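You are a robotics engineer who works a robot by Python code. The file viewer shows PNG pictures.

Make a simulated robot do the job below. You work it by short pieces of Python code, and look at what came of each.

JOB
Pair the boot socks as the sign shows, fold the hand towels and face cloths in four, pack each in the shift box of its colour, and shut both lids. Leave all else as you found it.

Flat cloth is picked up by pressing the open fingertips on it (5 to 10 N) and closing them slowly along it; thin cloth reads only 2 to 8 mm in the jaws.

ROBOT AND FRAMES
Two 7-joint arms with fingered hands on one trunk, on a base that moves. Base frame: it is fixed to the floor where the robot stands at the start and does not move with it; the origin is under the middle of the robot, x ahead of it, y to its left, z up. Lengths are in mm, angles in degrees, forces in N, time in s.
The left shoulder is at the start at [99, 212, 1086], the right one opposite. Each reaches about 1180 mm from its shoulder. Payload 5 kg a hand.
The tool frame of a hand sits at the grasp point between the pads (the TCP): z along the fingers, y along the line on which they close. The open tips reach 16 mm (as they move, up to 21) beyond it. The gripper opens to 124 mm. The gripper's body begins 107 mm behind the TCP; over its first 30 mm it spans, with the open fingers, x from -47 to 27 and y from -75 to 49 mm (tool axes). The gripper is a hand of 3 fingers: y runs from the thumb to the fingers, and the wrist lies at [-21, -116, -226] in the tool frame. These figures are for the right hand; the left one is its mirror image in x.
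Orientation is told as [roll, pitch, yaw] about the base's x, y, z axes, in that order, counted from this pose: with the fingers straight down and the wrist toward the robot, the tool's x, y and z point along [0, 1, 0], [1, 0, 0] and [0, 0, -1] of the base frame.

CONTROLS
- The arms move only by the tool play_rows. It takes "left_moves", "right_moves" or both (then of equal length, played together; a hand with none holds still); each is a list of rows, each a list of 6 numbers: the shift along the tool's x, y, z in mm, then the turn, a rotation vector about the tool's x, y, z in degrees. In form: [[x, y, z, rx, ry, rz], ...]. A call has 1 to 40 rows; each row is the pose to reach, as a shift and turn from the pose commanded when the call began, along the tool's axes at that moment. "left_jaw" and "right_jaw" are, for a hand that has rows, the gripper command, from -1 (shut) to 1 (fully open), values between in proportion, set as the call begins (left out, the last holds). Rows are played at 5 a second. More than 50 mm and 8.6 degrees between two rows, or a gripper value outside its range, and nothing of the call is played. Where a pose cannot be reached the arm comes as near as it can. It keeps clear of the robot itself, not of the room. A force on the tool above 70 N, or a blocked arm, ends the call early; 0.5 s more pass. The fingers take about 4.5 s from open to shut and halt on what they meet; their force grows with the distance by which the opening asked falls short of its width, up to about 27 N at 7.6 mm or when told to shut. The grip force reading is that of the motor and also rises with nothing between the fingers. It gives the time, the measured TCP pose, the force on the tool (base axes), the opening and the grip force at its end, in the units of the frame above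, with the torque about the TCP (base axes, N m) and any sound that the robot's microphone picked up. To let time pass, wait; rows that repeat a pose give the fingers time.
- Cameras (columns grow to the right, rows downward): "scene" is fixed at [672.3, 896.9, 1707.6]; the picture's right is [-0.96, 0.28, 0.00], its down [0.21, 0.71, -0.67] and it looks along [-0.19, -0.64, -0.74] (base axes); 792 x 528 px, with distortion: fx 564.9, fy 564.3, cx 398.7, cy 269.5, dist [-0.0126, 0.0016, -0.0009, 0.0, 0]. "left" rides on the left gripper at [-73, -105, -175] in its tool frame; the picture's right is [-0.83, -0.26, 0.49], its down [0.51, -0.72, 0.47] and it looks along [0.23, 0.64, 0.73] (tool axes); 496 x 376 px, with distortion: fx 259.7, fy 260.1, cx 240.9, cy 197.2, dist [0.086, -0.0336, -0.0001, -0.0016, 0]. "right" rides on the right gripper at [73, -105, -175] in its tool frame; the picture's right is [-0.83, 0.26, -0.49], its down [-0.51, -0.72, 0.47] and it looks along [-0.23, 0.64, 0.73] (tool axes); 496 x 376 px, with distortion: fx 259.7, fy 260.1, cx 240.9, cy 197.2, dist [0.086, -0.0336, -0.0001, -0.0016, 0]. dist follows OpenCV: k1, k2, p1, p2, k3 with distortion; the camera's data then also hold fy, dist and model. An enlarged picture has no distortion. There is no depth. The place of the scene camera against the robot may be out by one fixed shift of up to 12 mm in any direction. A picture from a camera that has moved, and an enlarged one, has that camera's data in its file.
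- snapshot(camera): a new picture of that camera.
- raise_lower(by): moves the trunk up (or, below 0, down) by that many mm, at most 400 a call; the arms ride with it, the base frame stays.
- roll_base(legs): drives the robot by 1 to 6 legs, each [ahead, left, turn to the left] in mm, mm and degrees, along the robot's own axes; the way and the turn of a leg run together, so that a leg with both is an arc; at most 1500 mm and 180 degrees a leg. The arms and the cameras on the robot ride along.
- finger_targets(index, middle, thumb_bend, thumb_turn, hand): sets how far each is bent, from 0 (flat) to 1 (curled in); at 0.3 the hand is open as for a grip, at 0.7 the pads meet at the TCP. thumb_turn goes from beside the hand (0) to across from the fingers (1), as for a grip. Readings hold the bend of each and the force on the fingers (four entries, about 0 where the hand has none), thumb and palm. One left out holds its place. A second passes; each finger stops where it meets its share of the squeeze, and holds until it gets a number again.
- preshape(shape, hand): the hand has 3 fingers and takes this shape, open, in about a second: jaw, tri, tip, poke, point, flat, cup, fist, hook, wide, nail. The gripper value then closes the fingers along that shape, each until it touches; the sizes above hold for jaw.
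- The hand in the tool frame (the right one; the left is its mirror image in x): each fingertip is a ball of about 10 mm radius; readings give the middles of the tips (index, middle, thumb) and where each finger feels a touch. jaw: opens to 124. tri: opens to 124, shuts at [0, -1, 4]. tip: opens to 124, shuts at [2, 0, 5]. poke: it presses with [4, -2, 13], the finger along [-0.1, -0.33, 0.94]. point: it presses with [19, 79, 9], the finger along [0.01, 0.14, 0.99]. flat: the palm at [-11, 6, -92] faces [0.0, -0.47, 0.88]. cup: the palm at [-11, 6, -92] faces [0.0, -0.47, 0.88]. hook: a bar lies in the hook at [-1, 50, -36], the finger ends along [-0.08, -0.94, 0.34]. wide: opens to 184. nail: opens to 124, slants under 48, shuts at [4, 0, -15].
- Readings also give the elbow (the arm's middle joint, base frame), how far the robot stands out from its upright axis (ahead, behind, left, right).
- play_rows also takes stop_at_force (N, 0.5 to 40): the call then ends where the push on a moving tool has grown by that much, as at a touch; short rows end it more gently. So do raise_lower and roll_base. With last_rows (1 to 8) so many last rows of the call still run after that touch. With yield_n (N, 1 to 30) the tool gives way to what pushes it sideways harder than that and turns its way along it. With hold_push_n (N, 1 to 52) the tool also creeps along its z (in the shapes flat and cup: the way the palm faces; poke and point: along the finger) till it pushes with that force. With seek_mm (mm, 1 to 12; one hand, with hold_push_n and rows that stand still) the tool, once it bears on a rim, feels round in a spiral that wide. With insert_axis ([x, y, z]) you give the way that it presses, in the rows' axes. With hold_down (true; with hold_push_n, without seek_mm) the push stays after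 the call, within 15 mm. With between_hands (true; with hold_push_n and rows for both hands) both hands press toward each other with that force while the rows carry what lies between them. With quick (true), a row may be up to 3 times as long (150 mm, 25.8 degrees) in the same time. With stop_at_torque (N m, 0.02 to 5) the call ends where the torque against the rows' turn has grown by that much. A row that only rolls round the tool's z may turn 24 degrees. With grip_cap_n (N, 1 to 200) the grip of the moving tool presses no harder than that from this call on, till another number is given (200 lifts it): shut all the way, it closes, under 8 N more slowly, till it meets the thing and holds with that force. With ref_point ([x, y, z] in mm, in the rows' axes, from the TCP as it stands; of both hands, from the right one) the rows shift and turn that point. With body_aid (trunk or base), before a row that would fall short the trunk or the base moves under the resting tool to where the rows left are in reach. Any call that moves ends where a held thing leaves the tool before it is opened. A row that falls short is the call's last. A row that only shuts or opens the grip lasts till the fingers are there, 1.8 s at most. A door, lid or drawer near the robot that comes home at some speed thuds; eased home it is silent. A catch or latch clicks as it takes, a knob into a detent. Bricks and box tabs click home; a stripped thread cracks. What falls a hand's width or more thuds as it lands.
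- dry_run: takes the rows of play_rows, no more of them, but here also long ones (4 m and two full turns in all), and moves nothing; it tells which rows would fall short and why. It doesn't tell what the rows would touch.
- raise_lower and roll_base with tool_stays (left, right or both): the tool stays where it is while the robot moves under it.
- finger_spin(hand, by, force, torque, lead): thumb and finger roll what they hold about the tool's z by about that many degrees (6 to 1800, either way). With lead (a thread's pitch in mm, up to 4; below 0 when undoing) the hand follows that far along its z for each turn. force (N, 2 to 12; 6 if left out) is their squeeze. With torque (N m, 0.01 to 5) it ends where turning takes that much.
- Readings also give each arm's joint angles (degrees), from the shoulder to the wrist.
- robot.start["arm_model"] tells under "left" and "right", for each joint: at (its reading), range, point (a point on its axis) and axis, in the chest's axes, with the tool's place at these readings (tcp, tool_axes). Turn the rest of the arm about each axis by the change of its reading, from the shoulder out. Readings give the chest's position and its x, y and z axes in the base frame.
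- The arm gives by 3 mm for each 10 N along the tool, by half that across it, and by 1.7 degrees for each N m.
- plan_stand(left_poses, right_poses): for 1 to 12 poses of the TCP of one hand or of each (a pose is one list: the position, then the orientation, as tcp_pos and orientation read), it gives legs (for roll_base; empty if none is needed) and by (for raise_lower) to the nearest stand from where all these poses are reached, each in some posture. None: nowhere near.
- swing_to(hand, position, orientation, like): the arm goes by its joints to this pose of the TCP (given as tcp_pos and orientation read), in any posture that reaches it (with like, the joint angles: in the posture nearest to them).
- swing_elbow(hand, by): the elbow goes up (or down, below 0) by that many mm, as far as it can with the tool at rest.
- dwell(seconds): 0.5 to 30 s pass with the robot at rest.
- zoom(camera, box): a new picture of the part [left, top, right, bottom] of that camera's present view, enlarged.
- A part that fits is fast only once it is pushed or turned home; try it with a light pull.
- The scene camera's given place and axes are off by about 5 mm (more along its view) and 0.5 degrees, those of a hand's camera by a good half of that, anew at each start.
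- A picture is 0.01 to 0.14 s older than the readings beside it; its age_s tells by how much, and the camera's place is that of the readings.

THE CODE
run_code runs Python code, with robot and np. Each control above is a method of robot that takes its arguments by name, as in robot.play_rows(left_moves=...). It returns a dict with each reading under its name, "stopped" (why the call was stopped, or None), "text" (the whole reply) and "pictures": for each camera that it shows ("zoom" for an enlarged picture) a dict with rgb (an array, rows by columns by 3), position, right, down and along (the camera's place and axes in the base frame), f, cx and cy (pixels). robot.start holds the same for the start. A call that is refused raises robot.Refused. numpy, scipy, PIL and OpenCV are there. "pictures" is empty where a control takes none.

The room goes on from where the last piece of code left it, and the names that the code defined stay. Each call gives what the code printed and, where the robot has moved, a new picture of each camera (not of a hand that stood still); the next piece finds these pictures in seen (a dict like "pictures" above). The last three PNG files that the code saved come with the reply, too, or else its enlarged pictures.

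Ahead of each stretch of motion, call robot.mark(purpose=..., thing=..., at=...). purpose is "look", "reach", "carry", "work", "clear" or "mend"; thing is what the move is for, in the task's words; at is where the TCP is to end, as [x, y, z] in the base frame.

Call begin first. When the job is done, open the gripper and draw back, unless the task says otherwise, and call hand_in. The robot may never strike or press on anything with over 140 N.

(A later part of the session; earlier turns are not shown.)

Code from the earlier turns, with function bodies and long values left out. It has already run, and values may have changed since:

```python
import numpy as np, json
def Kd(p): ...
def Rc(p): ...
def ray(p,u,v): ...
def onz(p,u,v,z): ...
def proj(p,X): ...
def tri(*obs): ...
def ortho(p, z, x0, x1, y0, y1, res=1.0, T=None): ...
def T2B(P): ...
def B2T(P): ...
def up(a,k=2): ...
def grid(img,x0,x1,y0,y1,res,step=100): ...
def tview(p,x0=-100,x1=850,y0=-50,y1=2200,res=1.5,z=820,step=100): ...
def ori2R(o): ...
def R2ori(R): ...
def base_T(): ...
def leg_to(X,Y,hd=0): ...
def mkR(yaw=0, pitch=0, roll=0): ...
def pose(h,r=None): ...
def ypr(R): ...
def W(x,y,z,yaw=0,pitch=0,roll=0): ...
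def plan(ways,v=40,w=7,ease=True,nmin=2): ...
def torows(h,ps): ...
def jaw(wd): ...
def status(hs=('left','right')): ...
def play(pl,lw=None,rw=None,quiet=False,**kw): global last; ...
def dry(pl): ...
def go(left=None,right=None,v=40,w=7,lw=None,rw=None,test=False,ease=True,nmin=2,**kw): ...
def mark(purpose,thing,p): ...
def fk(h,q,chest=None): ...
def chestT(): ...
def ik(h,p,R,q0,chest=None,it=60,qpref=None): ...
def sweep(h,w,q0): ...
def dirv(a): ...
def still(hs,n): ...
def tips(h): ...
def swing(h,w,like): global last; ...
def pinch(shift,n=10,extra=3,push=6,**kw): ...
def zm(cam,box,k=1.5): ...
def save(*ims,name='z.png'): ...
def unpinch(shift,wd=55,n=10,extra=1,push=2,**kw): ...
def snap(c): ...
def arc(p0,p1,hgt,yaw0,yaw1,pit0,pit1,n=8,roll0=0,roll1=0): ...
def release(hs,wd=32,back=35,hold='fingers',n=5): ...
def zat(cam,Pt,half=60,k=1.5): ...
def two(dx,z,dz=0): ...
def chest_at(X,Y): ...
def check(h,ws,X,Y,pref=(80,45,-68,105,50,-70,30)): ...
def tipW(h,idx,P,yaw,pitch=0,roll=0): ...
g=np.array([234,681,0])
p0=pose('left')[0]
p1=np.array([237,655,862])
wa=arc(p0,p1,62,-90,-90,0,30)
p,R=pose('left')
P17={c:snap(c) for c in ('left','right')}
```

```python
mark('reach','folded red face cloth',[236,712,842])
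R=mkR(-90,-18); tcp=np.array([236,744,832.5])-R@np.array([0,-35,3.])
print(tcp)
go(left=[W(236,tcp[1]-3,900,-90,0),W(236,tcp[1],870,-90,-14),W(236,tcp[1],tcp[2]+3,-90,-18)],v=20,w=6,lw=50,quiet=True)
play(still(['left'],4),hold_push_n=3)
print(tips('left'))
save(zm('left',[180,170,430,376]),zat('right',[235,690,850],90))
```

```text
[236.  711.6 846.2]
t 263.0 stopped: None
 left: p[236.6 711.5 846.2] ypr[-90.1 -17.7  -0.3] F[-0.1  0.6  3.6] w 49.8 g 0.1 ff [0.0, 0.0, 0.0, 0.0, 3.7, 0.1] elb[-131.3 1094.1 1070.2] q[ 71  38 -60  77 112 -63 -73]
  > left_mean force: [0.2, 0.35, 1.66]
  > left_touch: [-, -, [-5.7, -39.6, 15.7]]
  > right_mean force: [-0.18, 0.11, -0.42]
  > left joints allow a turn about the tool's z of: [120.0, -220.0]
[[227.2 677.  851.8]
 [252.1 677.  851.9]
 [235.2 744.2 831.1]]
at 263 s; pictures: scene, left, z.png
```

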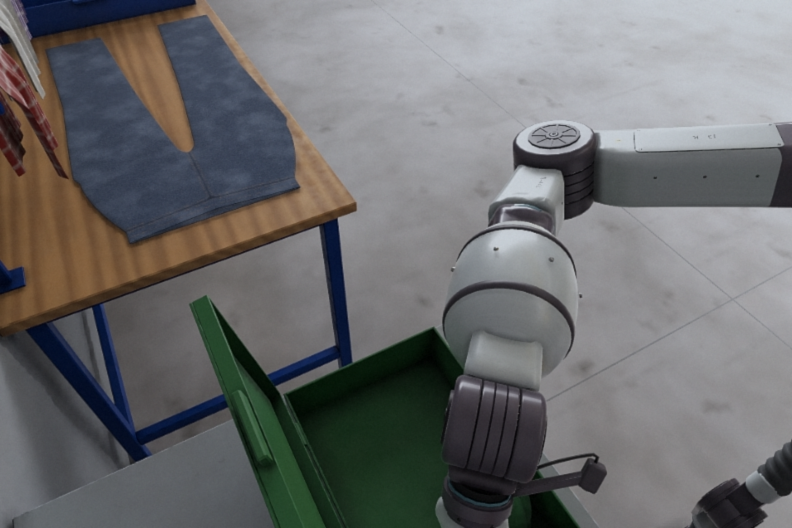

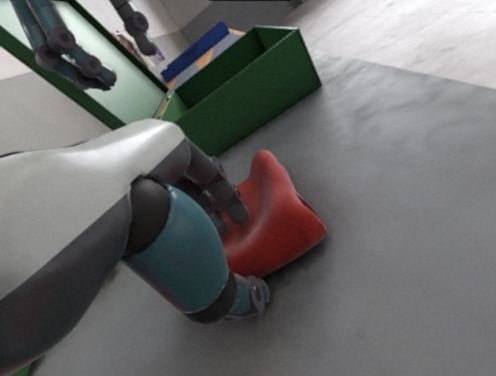

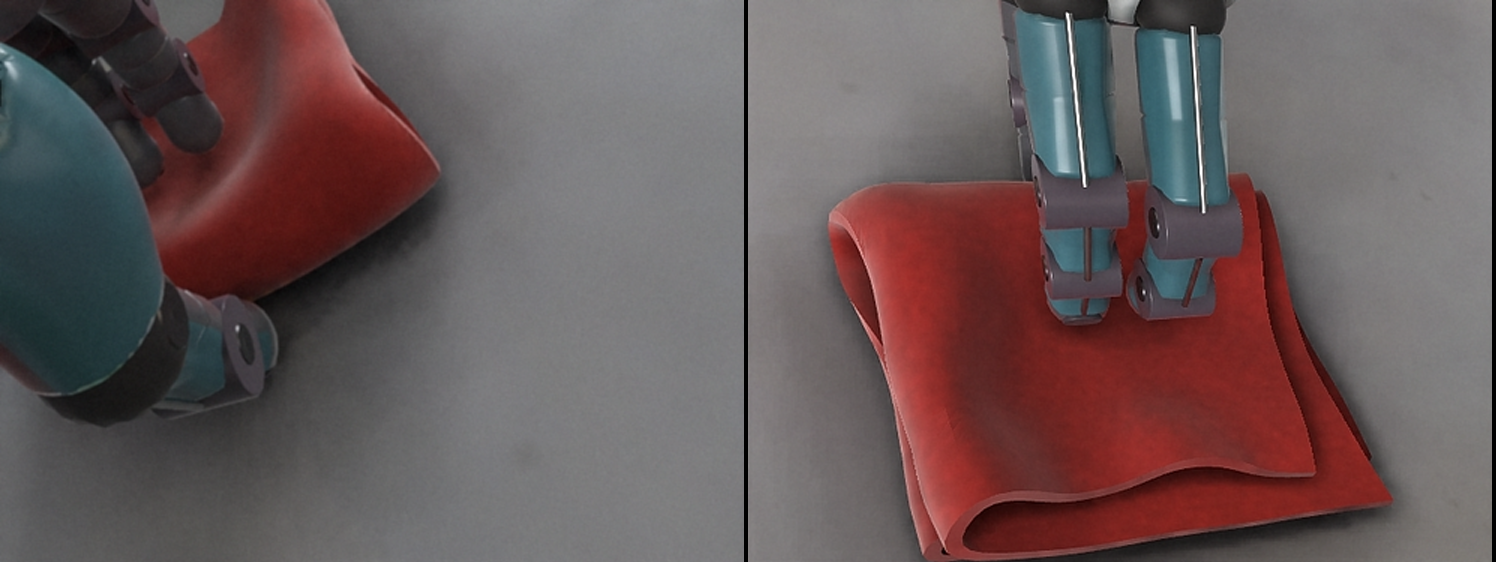

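```python
mark('work','pinch the folded red face cloth',[236,695,846])
pinch({'left':[0,-16,0]},n=8,extra=3,push=4)
print(tips('left'))
z1=zm('left',[180,170,430,376])
p0=pose('left')[0]
mark('carry','folded red face cloth to the red box',[275,1615,850])
go(left=[W(236,p0[1]-10,880,-90,-18),W(236,p0[1]-30,915,-90,-18)],v=14)
save(z1,zm('left',[180,170,430,376]),zat('right',[235,670,870],90))
```

```text
t 265.7 stopped: None
 left: p[235.4 695.3 845. ] ypr[-90.2 -17.9  -0.3] F[0.9 0.2 2.1] w 6.3 g 27.4 ff [0.1, 0.1, 0.1, 0.1, 0.1, 0.0] elb[-127.9 1086.2 1066. ] q[ 71  37 -60  77 111 -62 -72]
  > left_mean force: [-0.47, 0.54, 3.2]
  > right_mean force: [-0.12, 0.02, -0.16]
  > left joints allow a turn about the tool's z of: [120.0, -210.0]
[[228.3 685.6 843.2]
 [251.5 686.1 844.9]
 [234.9 710.5 836.7]]
t 267.9 stopped: None
 left: p[236.3 665.3 914.4] ypr[-90.1 -18.2   0.1] F[ 0.4  0.  -0.6] w 0.0 g 27.0 ff [0.1, 0.1, 0.0, 0.0, 0.0, 0.0] elb[-113.  1087.9 1088.9] q[ 75  37 -60  83 110 -62 -64]
  > left joints allow a turn about the tool's z of: [130.0, -210.0]
at 268 s; pictures: scene, left
```

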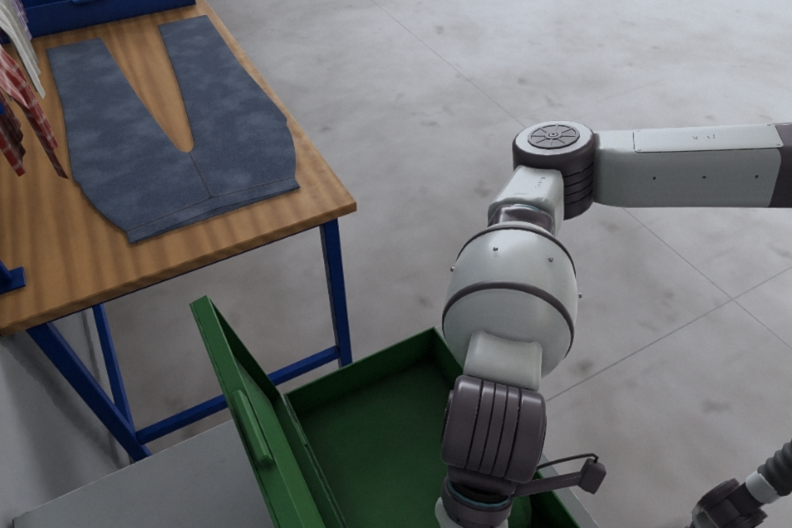

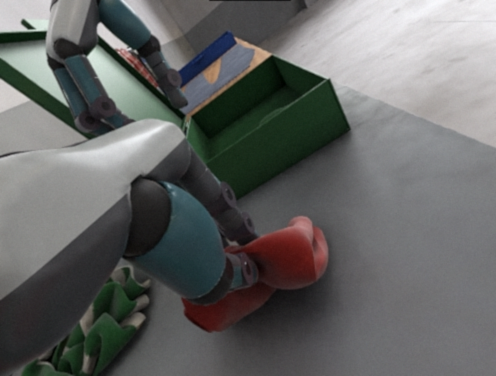

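```python
save(z1,zm('left',[160,170,380,350]),zat('right',[235,670,870],90),name='b.png')
```

```text
at 268 s; pictures: none, as the robot has not moved
```

View /workdir/runs/start0/b.png

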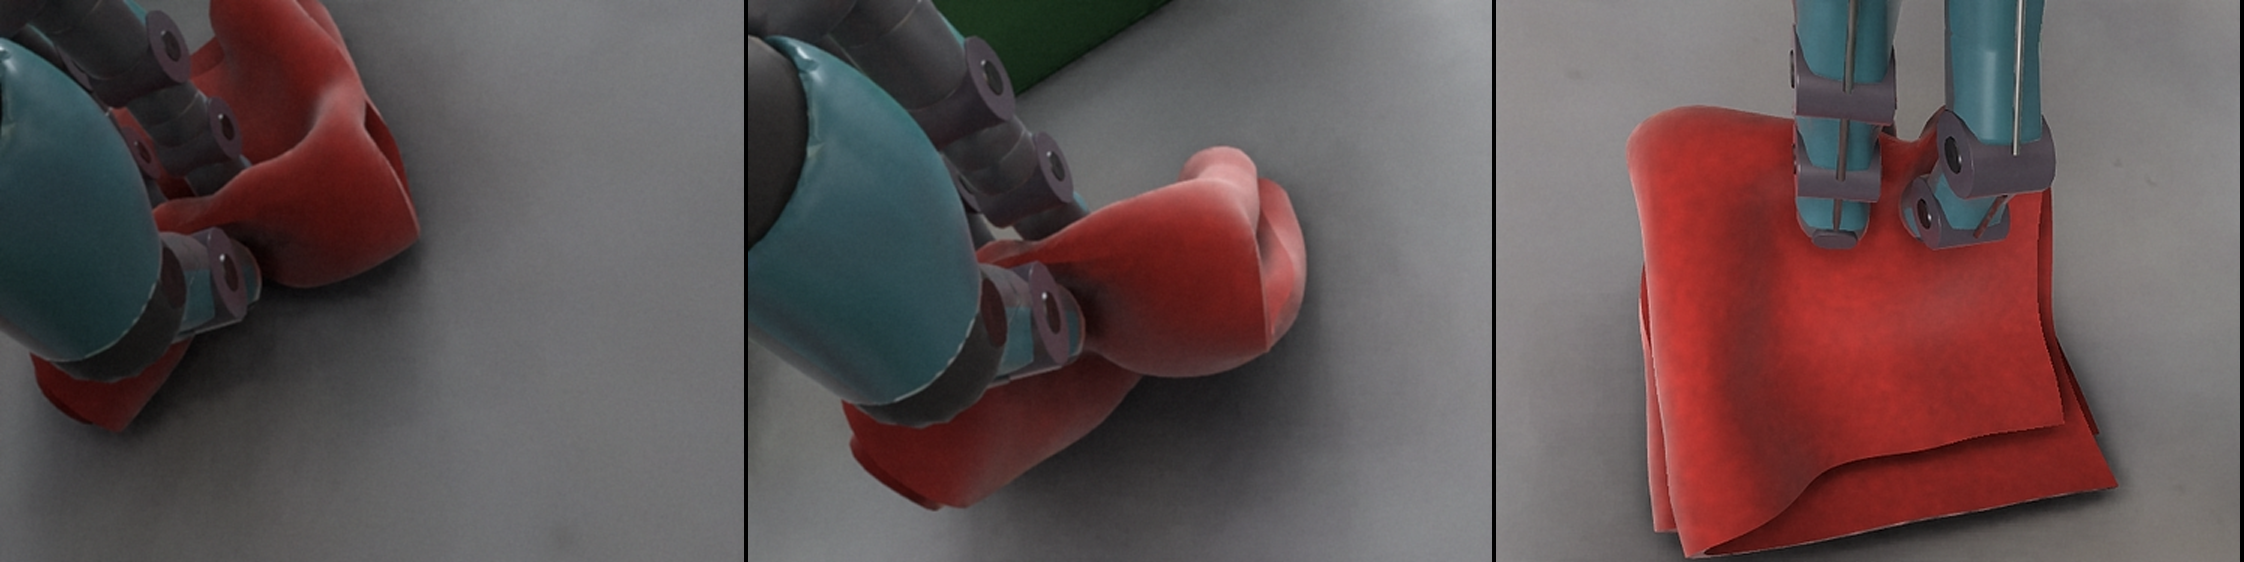

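```python
go(left=[W(236,655,965,-90,-18),W(245,690,1050,-90,-15)],v=28,quiet=True)
last=robot.roll_base(legs=[leg_to(-490,1290)]); status(); print(base_T())
wl=[W(262,1500,1055,-88,-14),W(272,1570,1040,-88,-14)]
r=go(left=wl+[W(275,1560,930,-90,-15),W(275,1610,850,-90,-18)],test=True)
go(left=wl,v=28)
p=snap('left')
save(tview(p,0,450,1350,1800,0.6,z=915,step=50),tview(p,0,450,1350,1800,0.6,z=826,step=50),name='a.png')
```

```text
t 276.4 stopped: None
 left: p[ 252.7 1383.  1049.8] ypr[-89.6 -14.9   0.2] F[ 0.5 -0.2 -0.6] w 0.0 g 27.3 ff [0.1, 0.0, 0.0, 0.0, 0.0, 0.1] elb[ -86.4 1798.7 1154.3] q[ 84  40 -58  87 110 -69 -54]
 right: p[ 284.2 1163.8 1010.6] ypr[45.4  0.   0. ] F[-0.1  0.3 -0.2] w 54.5 g 0.0 ff [0.1, 0.0, 0.0, 0.1, 0.1, 0.0] elb[-102.8  763.2 1199.1] q[ 91  47 -71  98  76 -59   3]
(array([-491.9, 1299.5]), 0.3500000000000014)
dry 12 rows: every row is in reach
left fingertips at the last pose, as now bent (base frame): [[315.0, 1915.0, 846.0], [340.0, 1919.0, 848.0], [322.0, 1940.0, 841.0]]
t 279.0 stopped: None
 left: p[ 271.8 1569.3 1040.3] ypr[-88.  -13.7   0.1] F[ 0.3 -0.2 -0.6] w 0.0 g 27.0 ff [0.0, 0.0, 0.1, 0.0, 0.0, 0.0] elb[-135.1 1856.7 1170.1] q[ 83  49 -54  77 116 -79 -68]
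  > left joints allow a turn about the tool's z of: [110.0, -220.0]
at 279 s; pictures: scene, right, left, a.png
```

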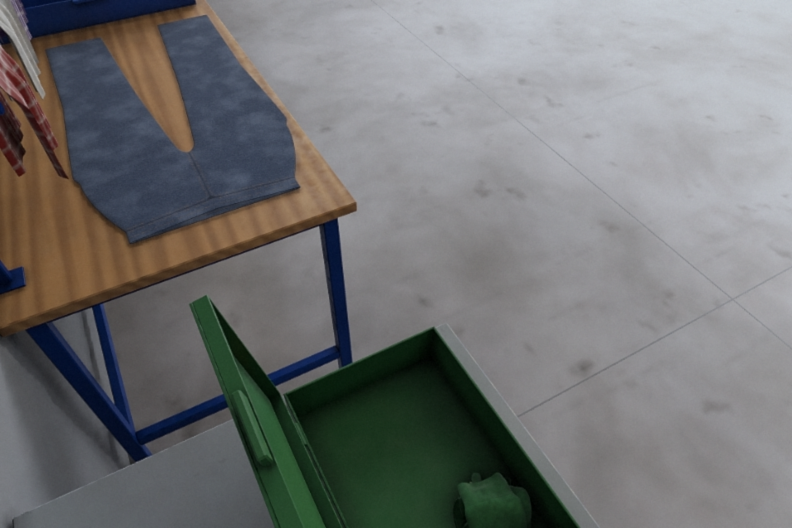

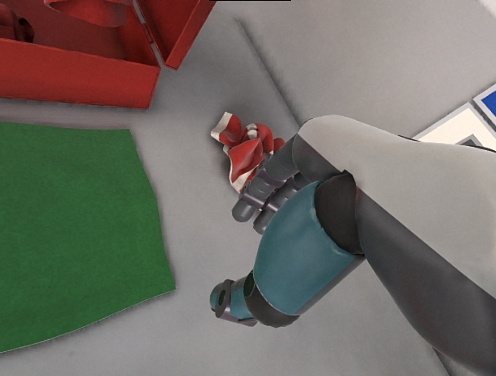

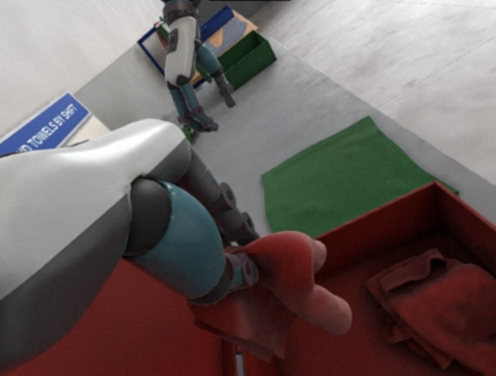

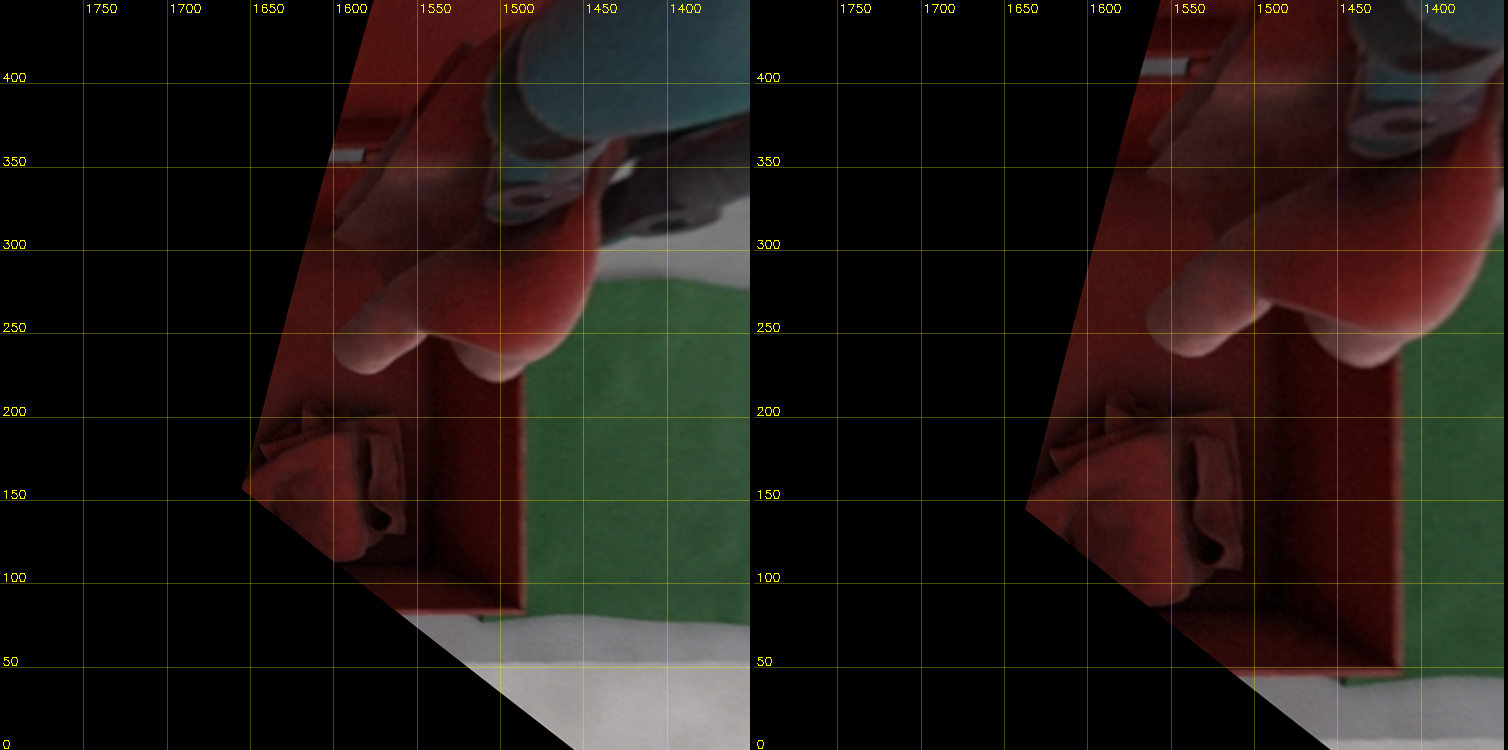

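```python
go(left=[W(274,1552,1000,-89,-20),W(275,1540,950,-90,-26)],v=18,w=4)
save(zm('left',[160,170,420,376]),zat('right',[275,1540,915],70),name='z.png')
```

```text
t 281.9 stopped: None
 left: p[ 275.2 1539.3  949.8] ypr[-90.  -26.1   0.2] F[ 0.7 -0.2 -0.1] w 0.0 g 26.9 ff [0.0, 0.1, 0.0, 0.1, 0.0, 0.0] elb[-139.1 1828.  1106.9] q[ 73  44 -50  69 124 -77 -82]
  > left joints allow a turn about the tool's z of: [100.0, -230.0]
at 282 s; pictures: scene, left, z.png
```

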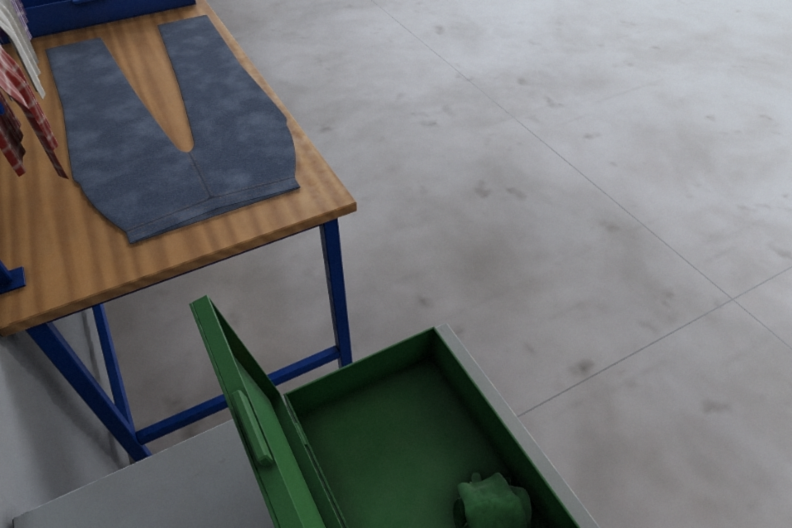

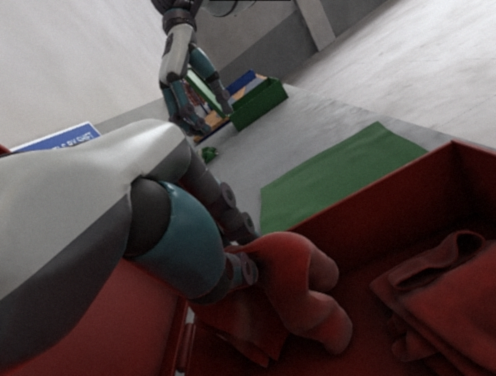

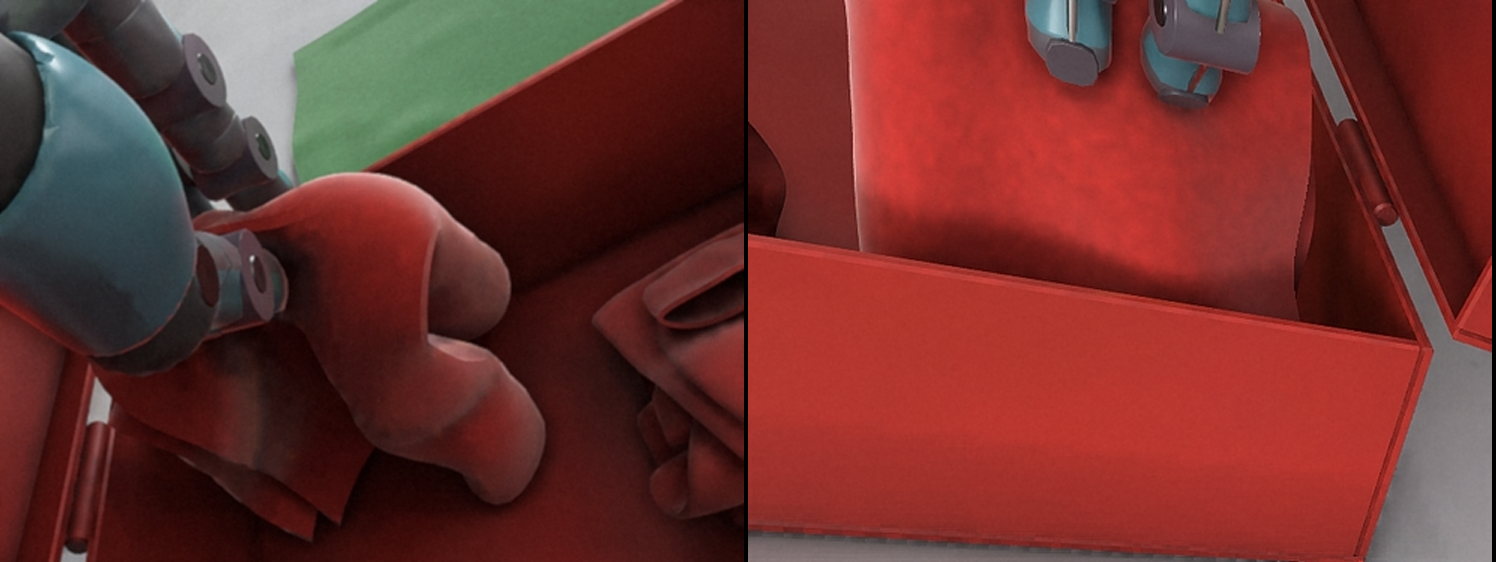

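```python
p=snap('left')
for uv in [(335,352),(268,367),(277,360),(335,290)]:
    print([B2T(onz(p,*uv,z))[:2] for z in (828,850,870)])
go(left=[W(275,1541,932,-90,-28),W(275,1560,920,-90,-28),W(275,1595,908,-90,-28)],v=11,w=4)
save(zm('left',[160,170,420,376]),name='z.png')
```

```text
[array([ 257.7, 1560.9]), array([ 252.5, 1575. ]), array([ 247.7, 1587.7])]
[array([ 325.1, 1550.3]), array([ 313.5, 1565.4]), array([ 303., 1579.])]
[array([ 314.5, 1547.6]), array([ 303.9, 1562.9]), array([ 294.3, 1576.8])]
[array([ 235.5, 1503.2]), array([ 232.3, 1522.6]), array([ 229.5, 1540.3])]
t 284.1 stopped: None
 left: p[ 275.3 1594.7  907.7] ypr[-90. -28.   0.] F[ 0.4 -0.4 -0.5] w 0.0 g 26.9 ff [0.1, 0.0, 0.1, 0.0, 0.0, 0.1] elb[-143.9 1825.8 1097. ] q[ 72  44 -49  60 126 -82 -90]
  > left joints allow a turn about the tool's z of: [90.0, -240.0]
at 284 s; pictures: scene, left, z.png
```

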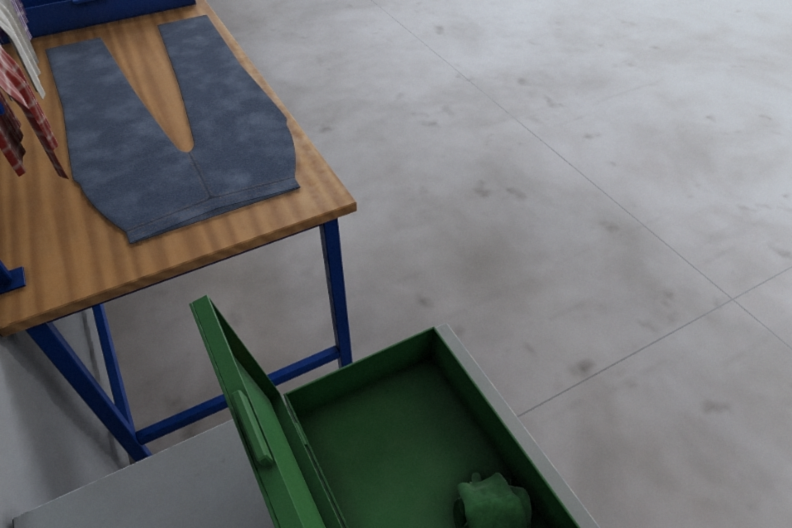

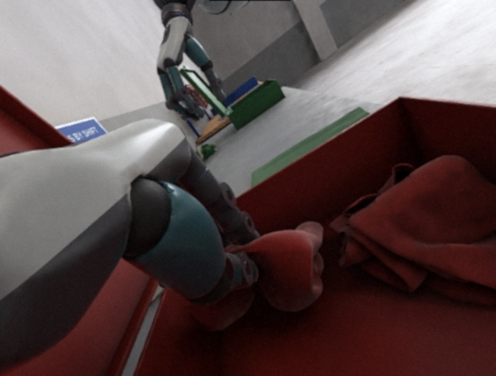

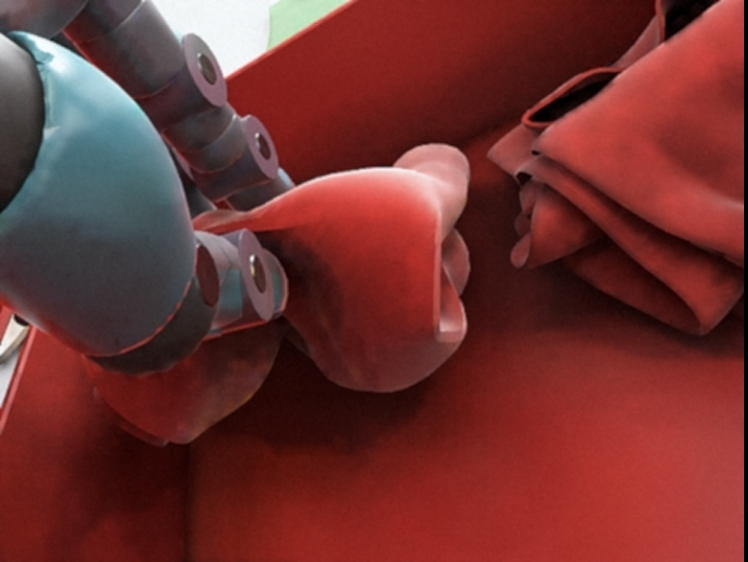

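```python
go(left=[W(275,1612,882,-90,-24),W(275,1620,858,-90,-18)],v=11,w=4,quiet=True)
p,R=pose('left')
mark('clear','folded red face cloth in the red box',[270,1640,1010])
play({'left':[(p+[0,y,z],R) for y,z in ((3,0),(6,0),(9,1),(12,2),(15,4),(18,8),(21,14),(23,24),(24,40))]},lw=55,quiet=True)
go(left=[W(272,1645,950,-90,-8),W(262,1640,1010,-80,10)],v=28)
p=snap('left')
save(tview(p,50,400,1450,1800,0.5,z=845,step=50),zat('left',[275,1590,845],80),name='a.png')
```

```text
t 290.0 stopped: None
 left: p[ 263.  1641.5 1010. ] ypr[-79.9   9.9  -0.4] F[ 0.4 -0.1 -0.2] w 55.4 g 0.0 ff [0.0, 0.0, 0.0, 0.0, 0.0, 0.0] elb[-140.8 1872.5 1201.9] q[ 88  52 -62  82  98 -82 -55]
  > left joints allow a turn about the tool's z of: [120.0, -210.0]
at 290 s; pictures: scene, left, a.png
```

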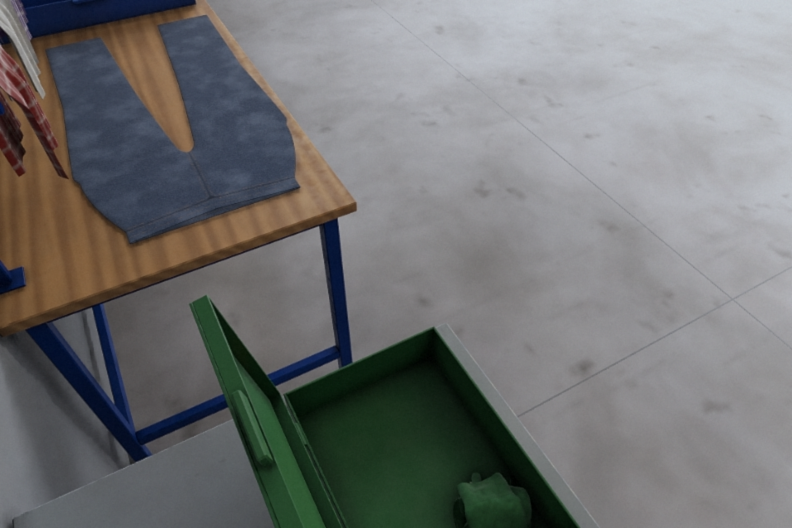

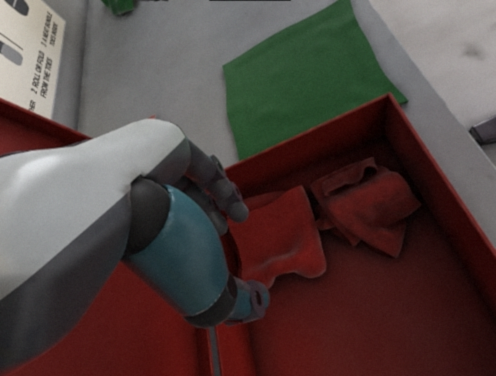

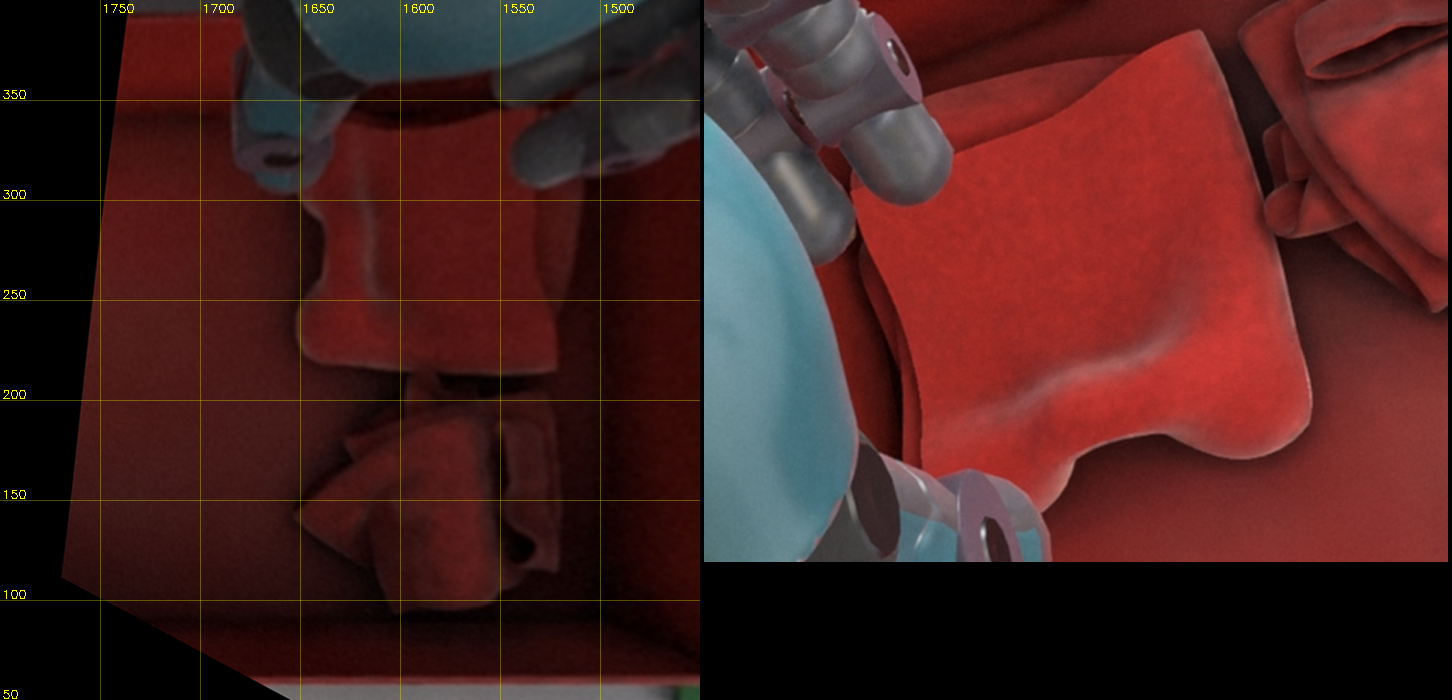

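```python
Lw=[W(170,1520,1010,-50,5),W(80,1425,960,-20)]; Rw=[W(170,1175,990,30),W(70,1200,960,14)]
r=go(Lw,Rw,test=True)
mark('reach','near corners of the green face cloth',[72,1418,838])
go(Lw,Rw,lw=45,rw=45,v=36)
P15={c:snap(c) for c in ('left','right')}
save(tview(P15['left'],-50,350,1120,1520,0.5,z=827,step=50),tview(P15['right'],-50,350,1120,1520,0.5,z=827,step=50),name='a.png')
```

```text
dry 11 rows: every row is in reach
left fingertips at the last pose, as now bent (base frame): [[208.0, 1688.0, 954.0], [211.0, 1712.0, 954.0], [135.0, 1707.0, 956.0]]
right fingertips at the last pose, as now bent (base frame): [[241.0, 1504.0, 955.0], [252.0, 1482.0, 955.0], [177.0, 1462.0, 956.0]]
t 292.8 stopped: None
 left: p[  79.9 1424.8  960.1] ypr[-20.1   0.1   0. ] F[0.2 0.2 0. ] w 44.6 g 0.0 ff [0.0, 0.1, 0.0, 0.0, 0.0, 0.1] elb[-194.  1890.3 1141.1] q[ 74  56 -67 133  41 -74  53]
 right: p[  70.6 1199.3  959.9] ypr[14.2 -0.2 -0.1] F[ 0.   0.  -0.4] w 43.9 g 0.2 ff [0.1, 0.0, 0.1, 0.1, 0.0, 0.1] elb[-163.   727.3 1153.1] q[ 79  54 -74 135  37 -79  65]
  > left joints allow a turn about the tool's z of: [230.0, -100.0]
  > right joints allow a turn about the tool's z of: [90.0, -240.0]
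at 293 s; pictures: scene, right, left, a.png
```

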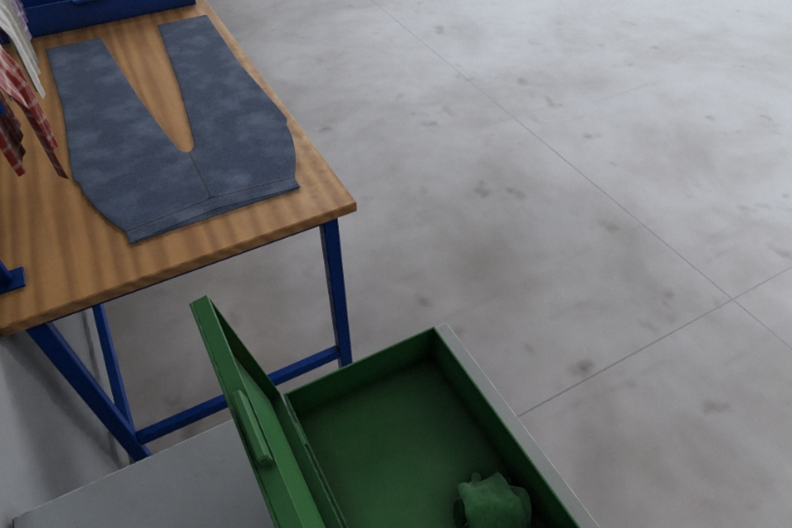

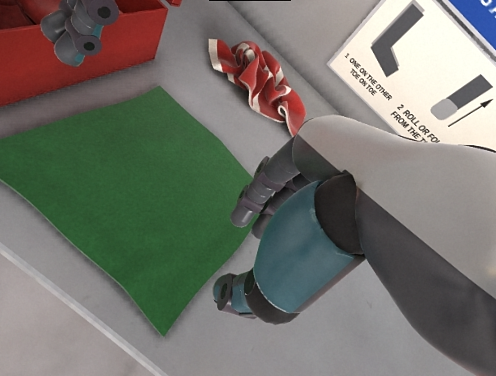

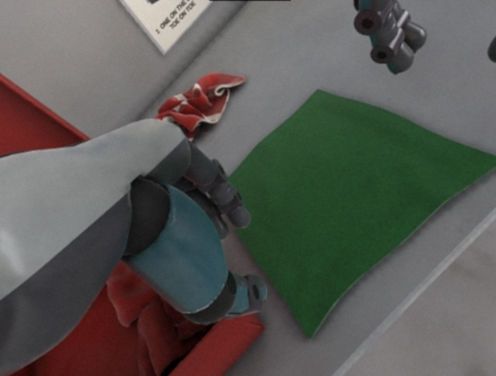

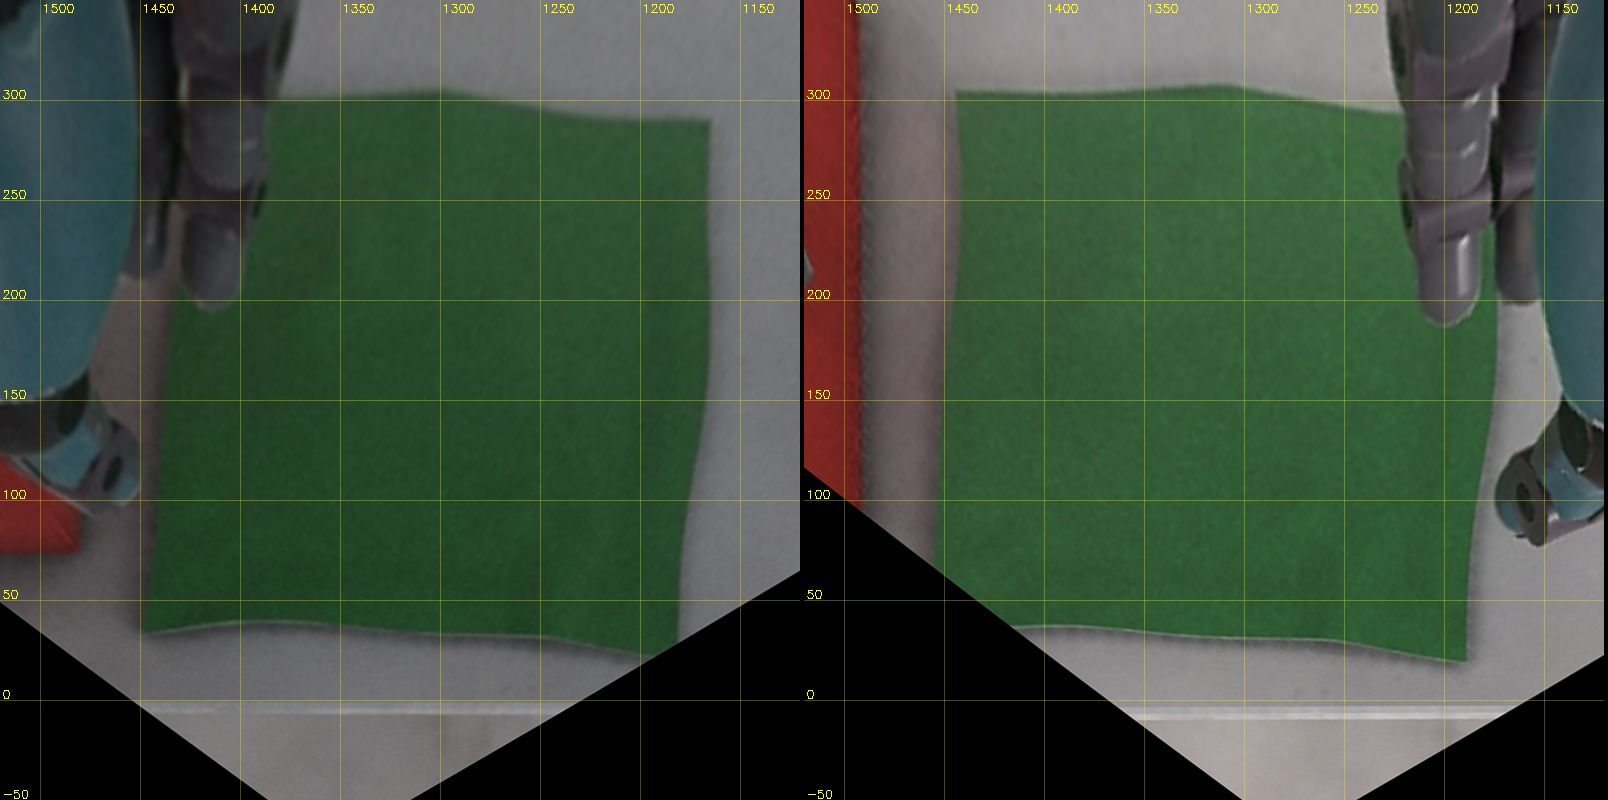

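```python
gl=np.array([39,1427,0])+32.5*dirv(-15); gr=np.array([26,1210,0])+32.5*dirv(9)
go([W(gl[0],gl[1]+2,885,-16,-1),W(*gl[:2],841,-15,-1.5)],[W(gr[0],gr[1]-3,885,10,-1),W(*gr[:2],843,9,-1.5)],v=25,quiet=True)
play(still(['left','right'],5),hold_push_n=7,quiet=True)
mark('work','pinch the near corners of the green face cloth',[*gl[:2],838])
pinch({'left':20,'right':20},n=8,extra=3,push=7)
a,b=pose('left')[0],pose('right')[0]
la=arc(a,[250,a[1]-4,854],72,-15,-10,-1.5,22); ra=arc(b,[238,b[1]-14,856],72,9,4,-1.5,22)
mark('work','fold the green face cloth in half',la[-1][0])
go(la[:2],ra[:2],v=16,w=4)
save(zm('left',[160,170,360,340]),zm('right',[130,170,330,340]))
```

```text
t 299.0 stopped: None
 left: p[  88.  1413.2  837.5] ypr[-15.1  -1.6   0. ] F[-1.6 -0.2  5.7] w 0.0 g 26.7 ff [0.0, 0.0, 0.0, 0.0, 0.1, 0.0] elb[-210.5 1867.2 1078.9] q[ 64  52 -72 125  24 -68  60]
 right: p[  75.6 1219.3  839.9] ypr[ 8.8 -1.   0.1] F[-1.5  1.7  7.2] w 0.0 g 27.1 ff [0.1, 0.1, 0.0, 0.1, 0.0, 0.0] elb[-170.6  757.7 1085.8] q[ 70  48 -79 127  21 -76  72]
  > left_mean force: [-0.37, -0.2, 6.75]
  > right_mean force: [-0.55, 0.82, 7.71]
  > left joints allow a turn about the tool's z of: [240.0, -60.0]
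  > right joints allow a turn about the tool's z of: [50.0, -250.0]
t 300.7 stopped: None
 left: p[ 117.9 1412.6  889.5] ypr[-13.7   4.5   0. ] F[-0.2 -0.3 -0.1] w 0.0 g 26.7 ff [0.0, 0.1, 0.0, 0.0, 0.1, 0.0] elb[-170.8 1851.3 1097.9] q[ 71  49 -68 123  37 -76  56]
 right: p[ 105.6 1216.2  891.3] ypr[8.  3.9 0.1] F[-0.4  0.3 -0.6] w 0.0 g 26.8 ff [0.0, 0.1, 0.1, 0.1, 0.0, 0.0] elb[-141.5  764.5 1112.9] q[ 76  47 -75 125  34 -80  68]
  > left joints allow a turn about the tool's z of: [230.0, -110.0]
  > right joints allow a turn about the tool's z of: [100.0, -240.0]
at 301 s; pictures: scene, right, left, z.png
```

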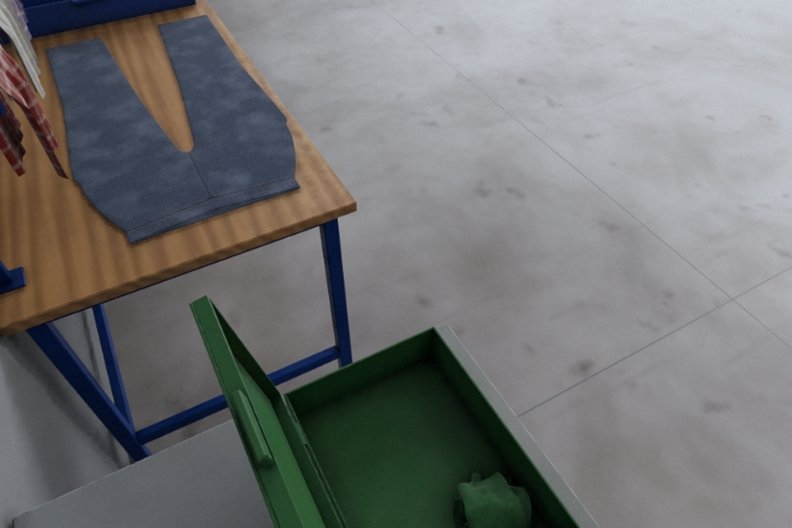

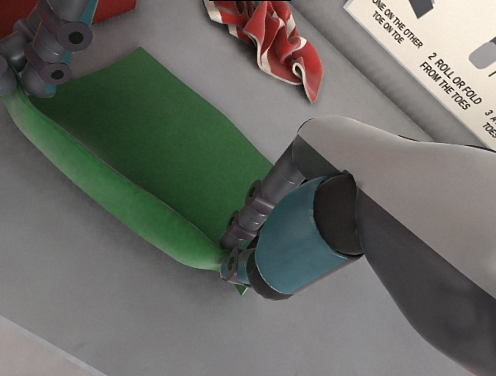

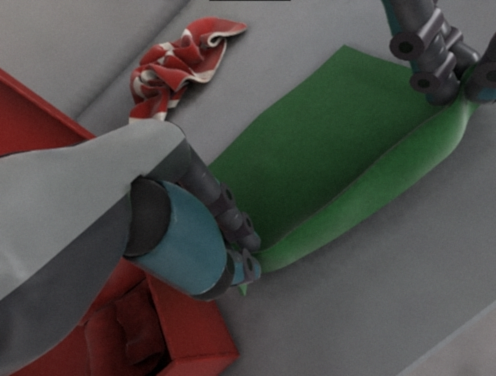

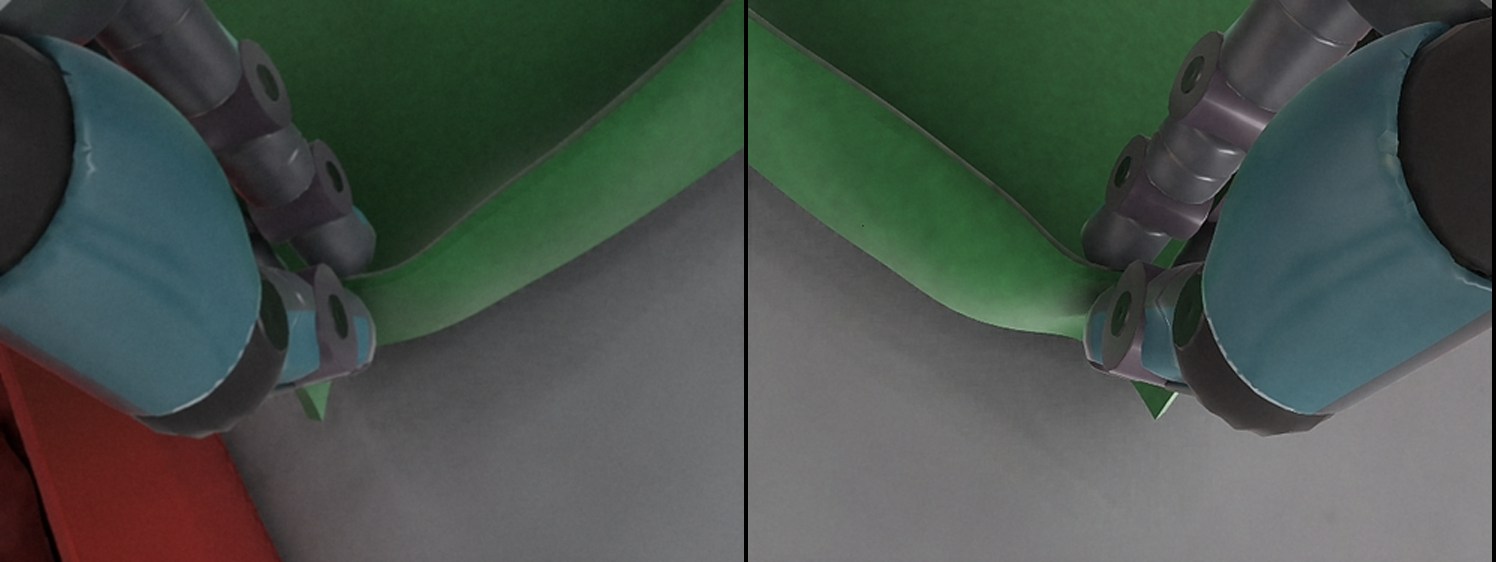

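```python
go(la[2:],ra[2:],v=16,w=4)
mark('clear','green face cloth',[240,1410,890])
pl={}
for h,yw in (('left',-10),('right',4)):
    p,R=pose(h); pl[h]=[W(p[0]+dx,p[1],p[2]+z,yw,pt) for dx,z,pt in ((0,0,22),(-1,2,22),(-2,5,21),(-3,9,20),(-4,14,18),(-6,20,15),(-8,26,11),(-10,31,7),(-12,34,3),(-13,35,0))]
play(pl,lw=55,rw=55)
P16={c:snap(c) for c in ('left','right')}
save(tview(P16['left'],100,350,1120,1520,0.5,z=835,step=50),tview(P16['right'],100,350,1120,1520,0.5,z=835,step=50),name='a.png')
```

```text
t 307.6 stopped: None
 left: p[ 251.  1408.5  853.3] ypr[-10.2  21.8   0.1] F[ 0.4 -2.5  0.4] w 0.0 g 27.2 ff [0.0, 0.1, 0.0, 0.0, 0.0, 0.0] elb[ -77.  1751.7 1103.8] q[ 80  34 -69  89  55 -81  40]
 right: p[ 238.2 1206.2  855.6] ypr[ 3.9 22.2  0. ] F[-0.1  2.5  0. ] w 0.0 g 27.4 ff [0.0, 0.1, 0.1, 0.1, 0.0, 0.0] elb[ -69.3  845.9 1118.8] q[ 82  35 -73  92  56 -81  51]
  > left joints allow a turn about the tool's z of: [130.0, -140.0]
  > right joints allow a turn about the tool's z of: [140.0, -140.0]
t 310.2 stopped: None
 left: p[ 237.2 1408.8  888.7] ypr[-9.7 -0.1 -0.3] F[0.1 0.2 0. ] w 55.4 g 0.1 ff [0.0, 0.0, 0.0, 0.0, 0.1, 0.0] elb[-129.5 1811.5 1097. ] q[ 74  42 -68 108  36 -70  53]
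 right: p[ 224.9 1204.3  889.9] ypr[ 3.9  0.  -0.2] F[-0.3 -0.2 -0.2] w 54.1 g 0.1 ff [0.0, 0.0, 0.0, 0.0, 0.0, 0.1] elb[-111.6  793.9 1115.9] q[ 78  42 -74 110  33 -74  64]
  > left joints allow a turn about the tool's z of: [210.0, -120.0]
  > right joints allow a turn about the tool's z of: [110.0, -220.0]
at 310 s; pictures: scene, right, left, a.png
```

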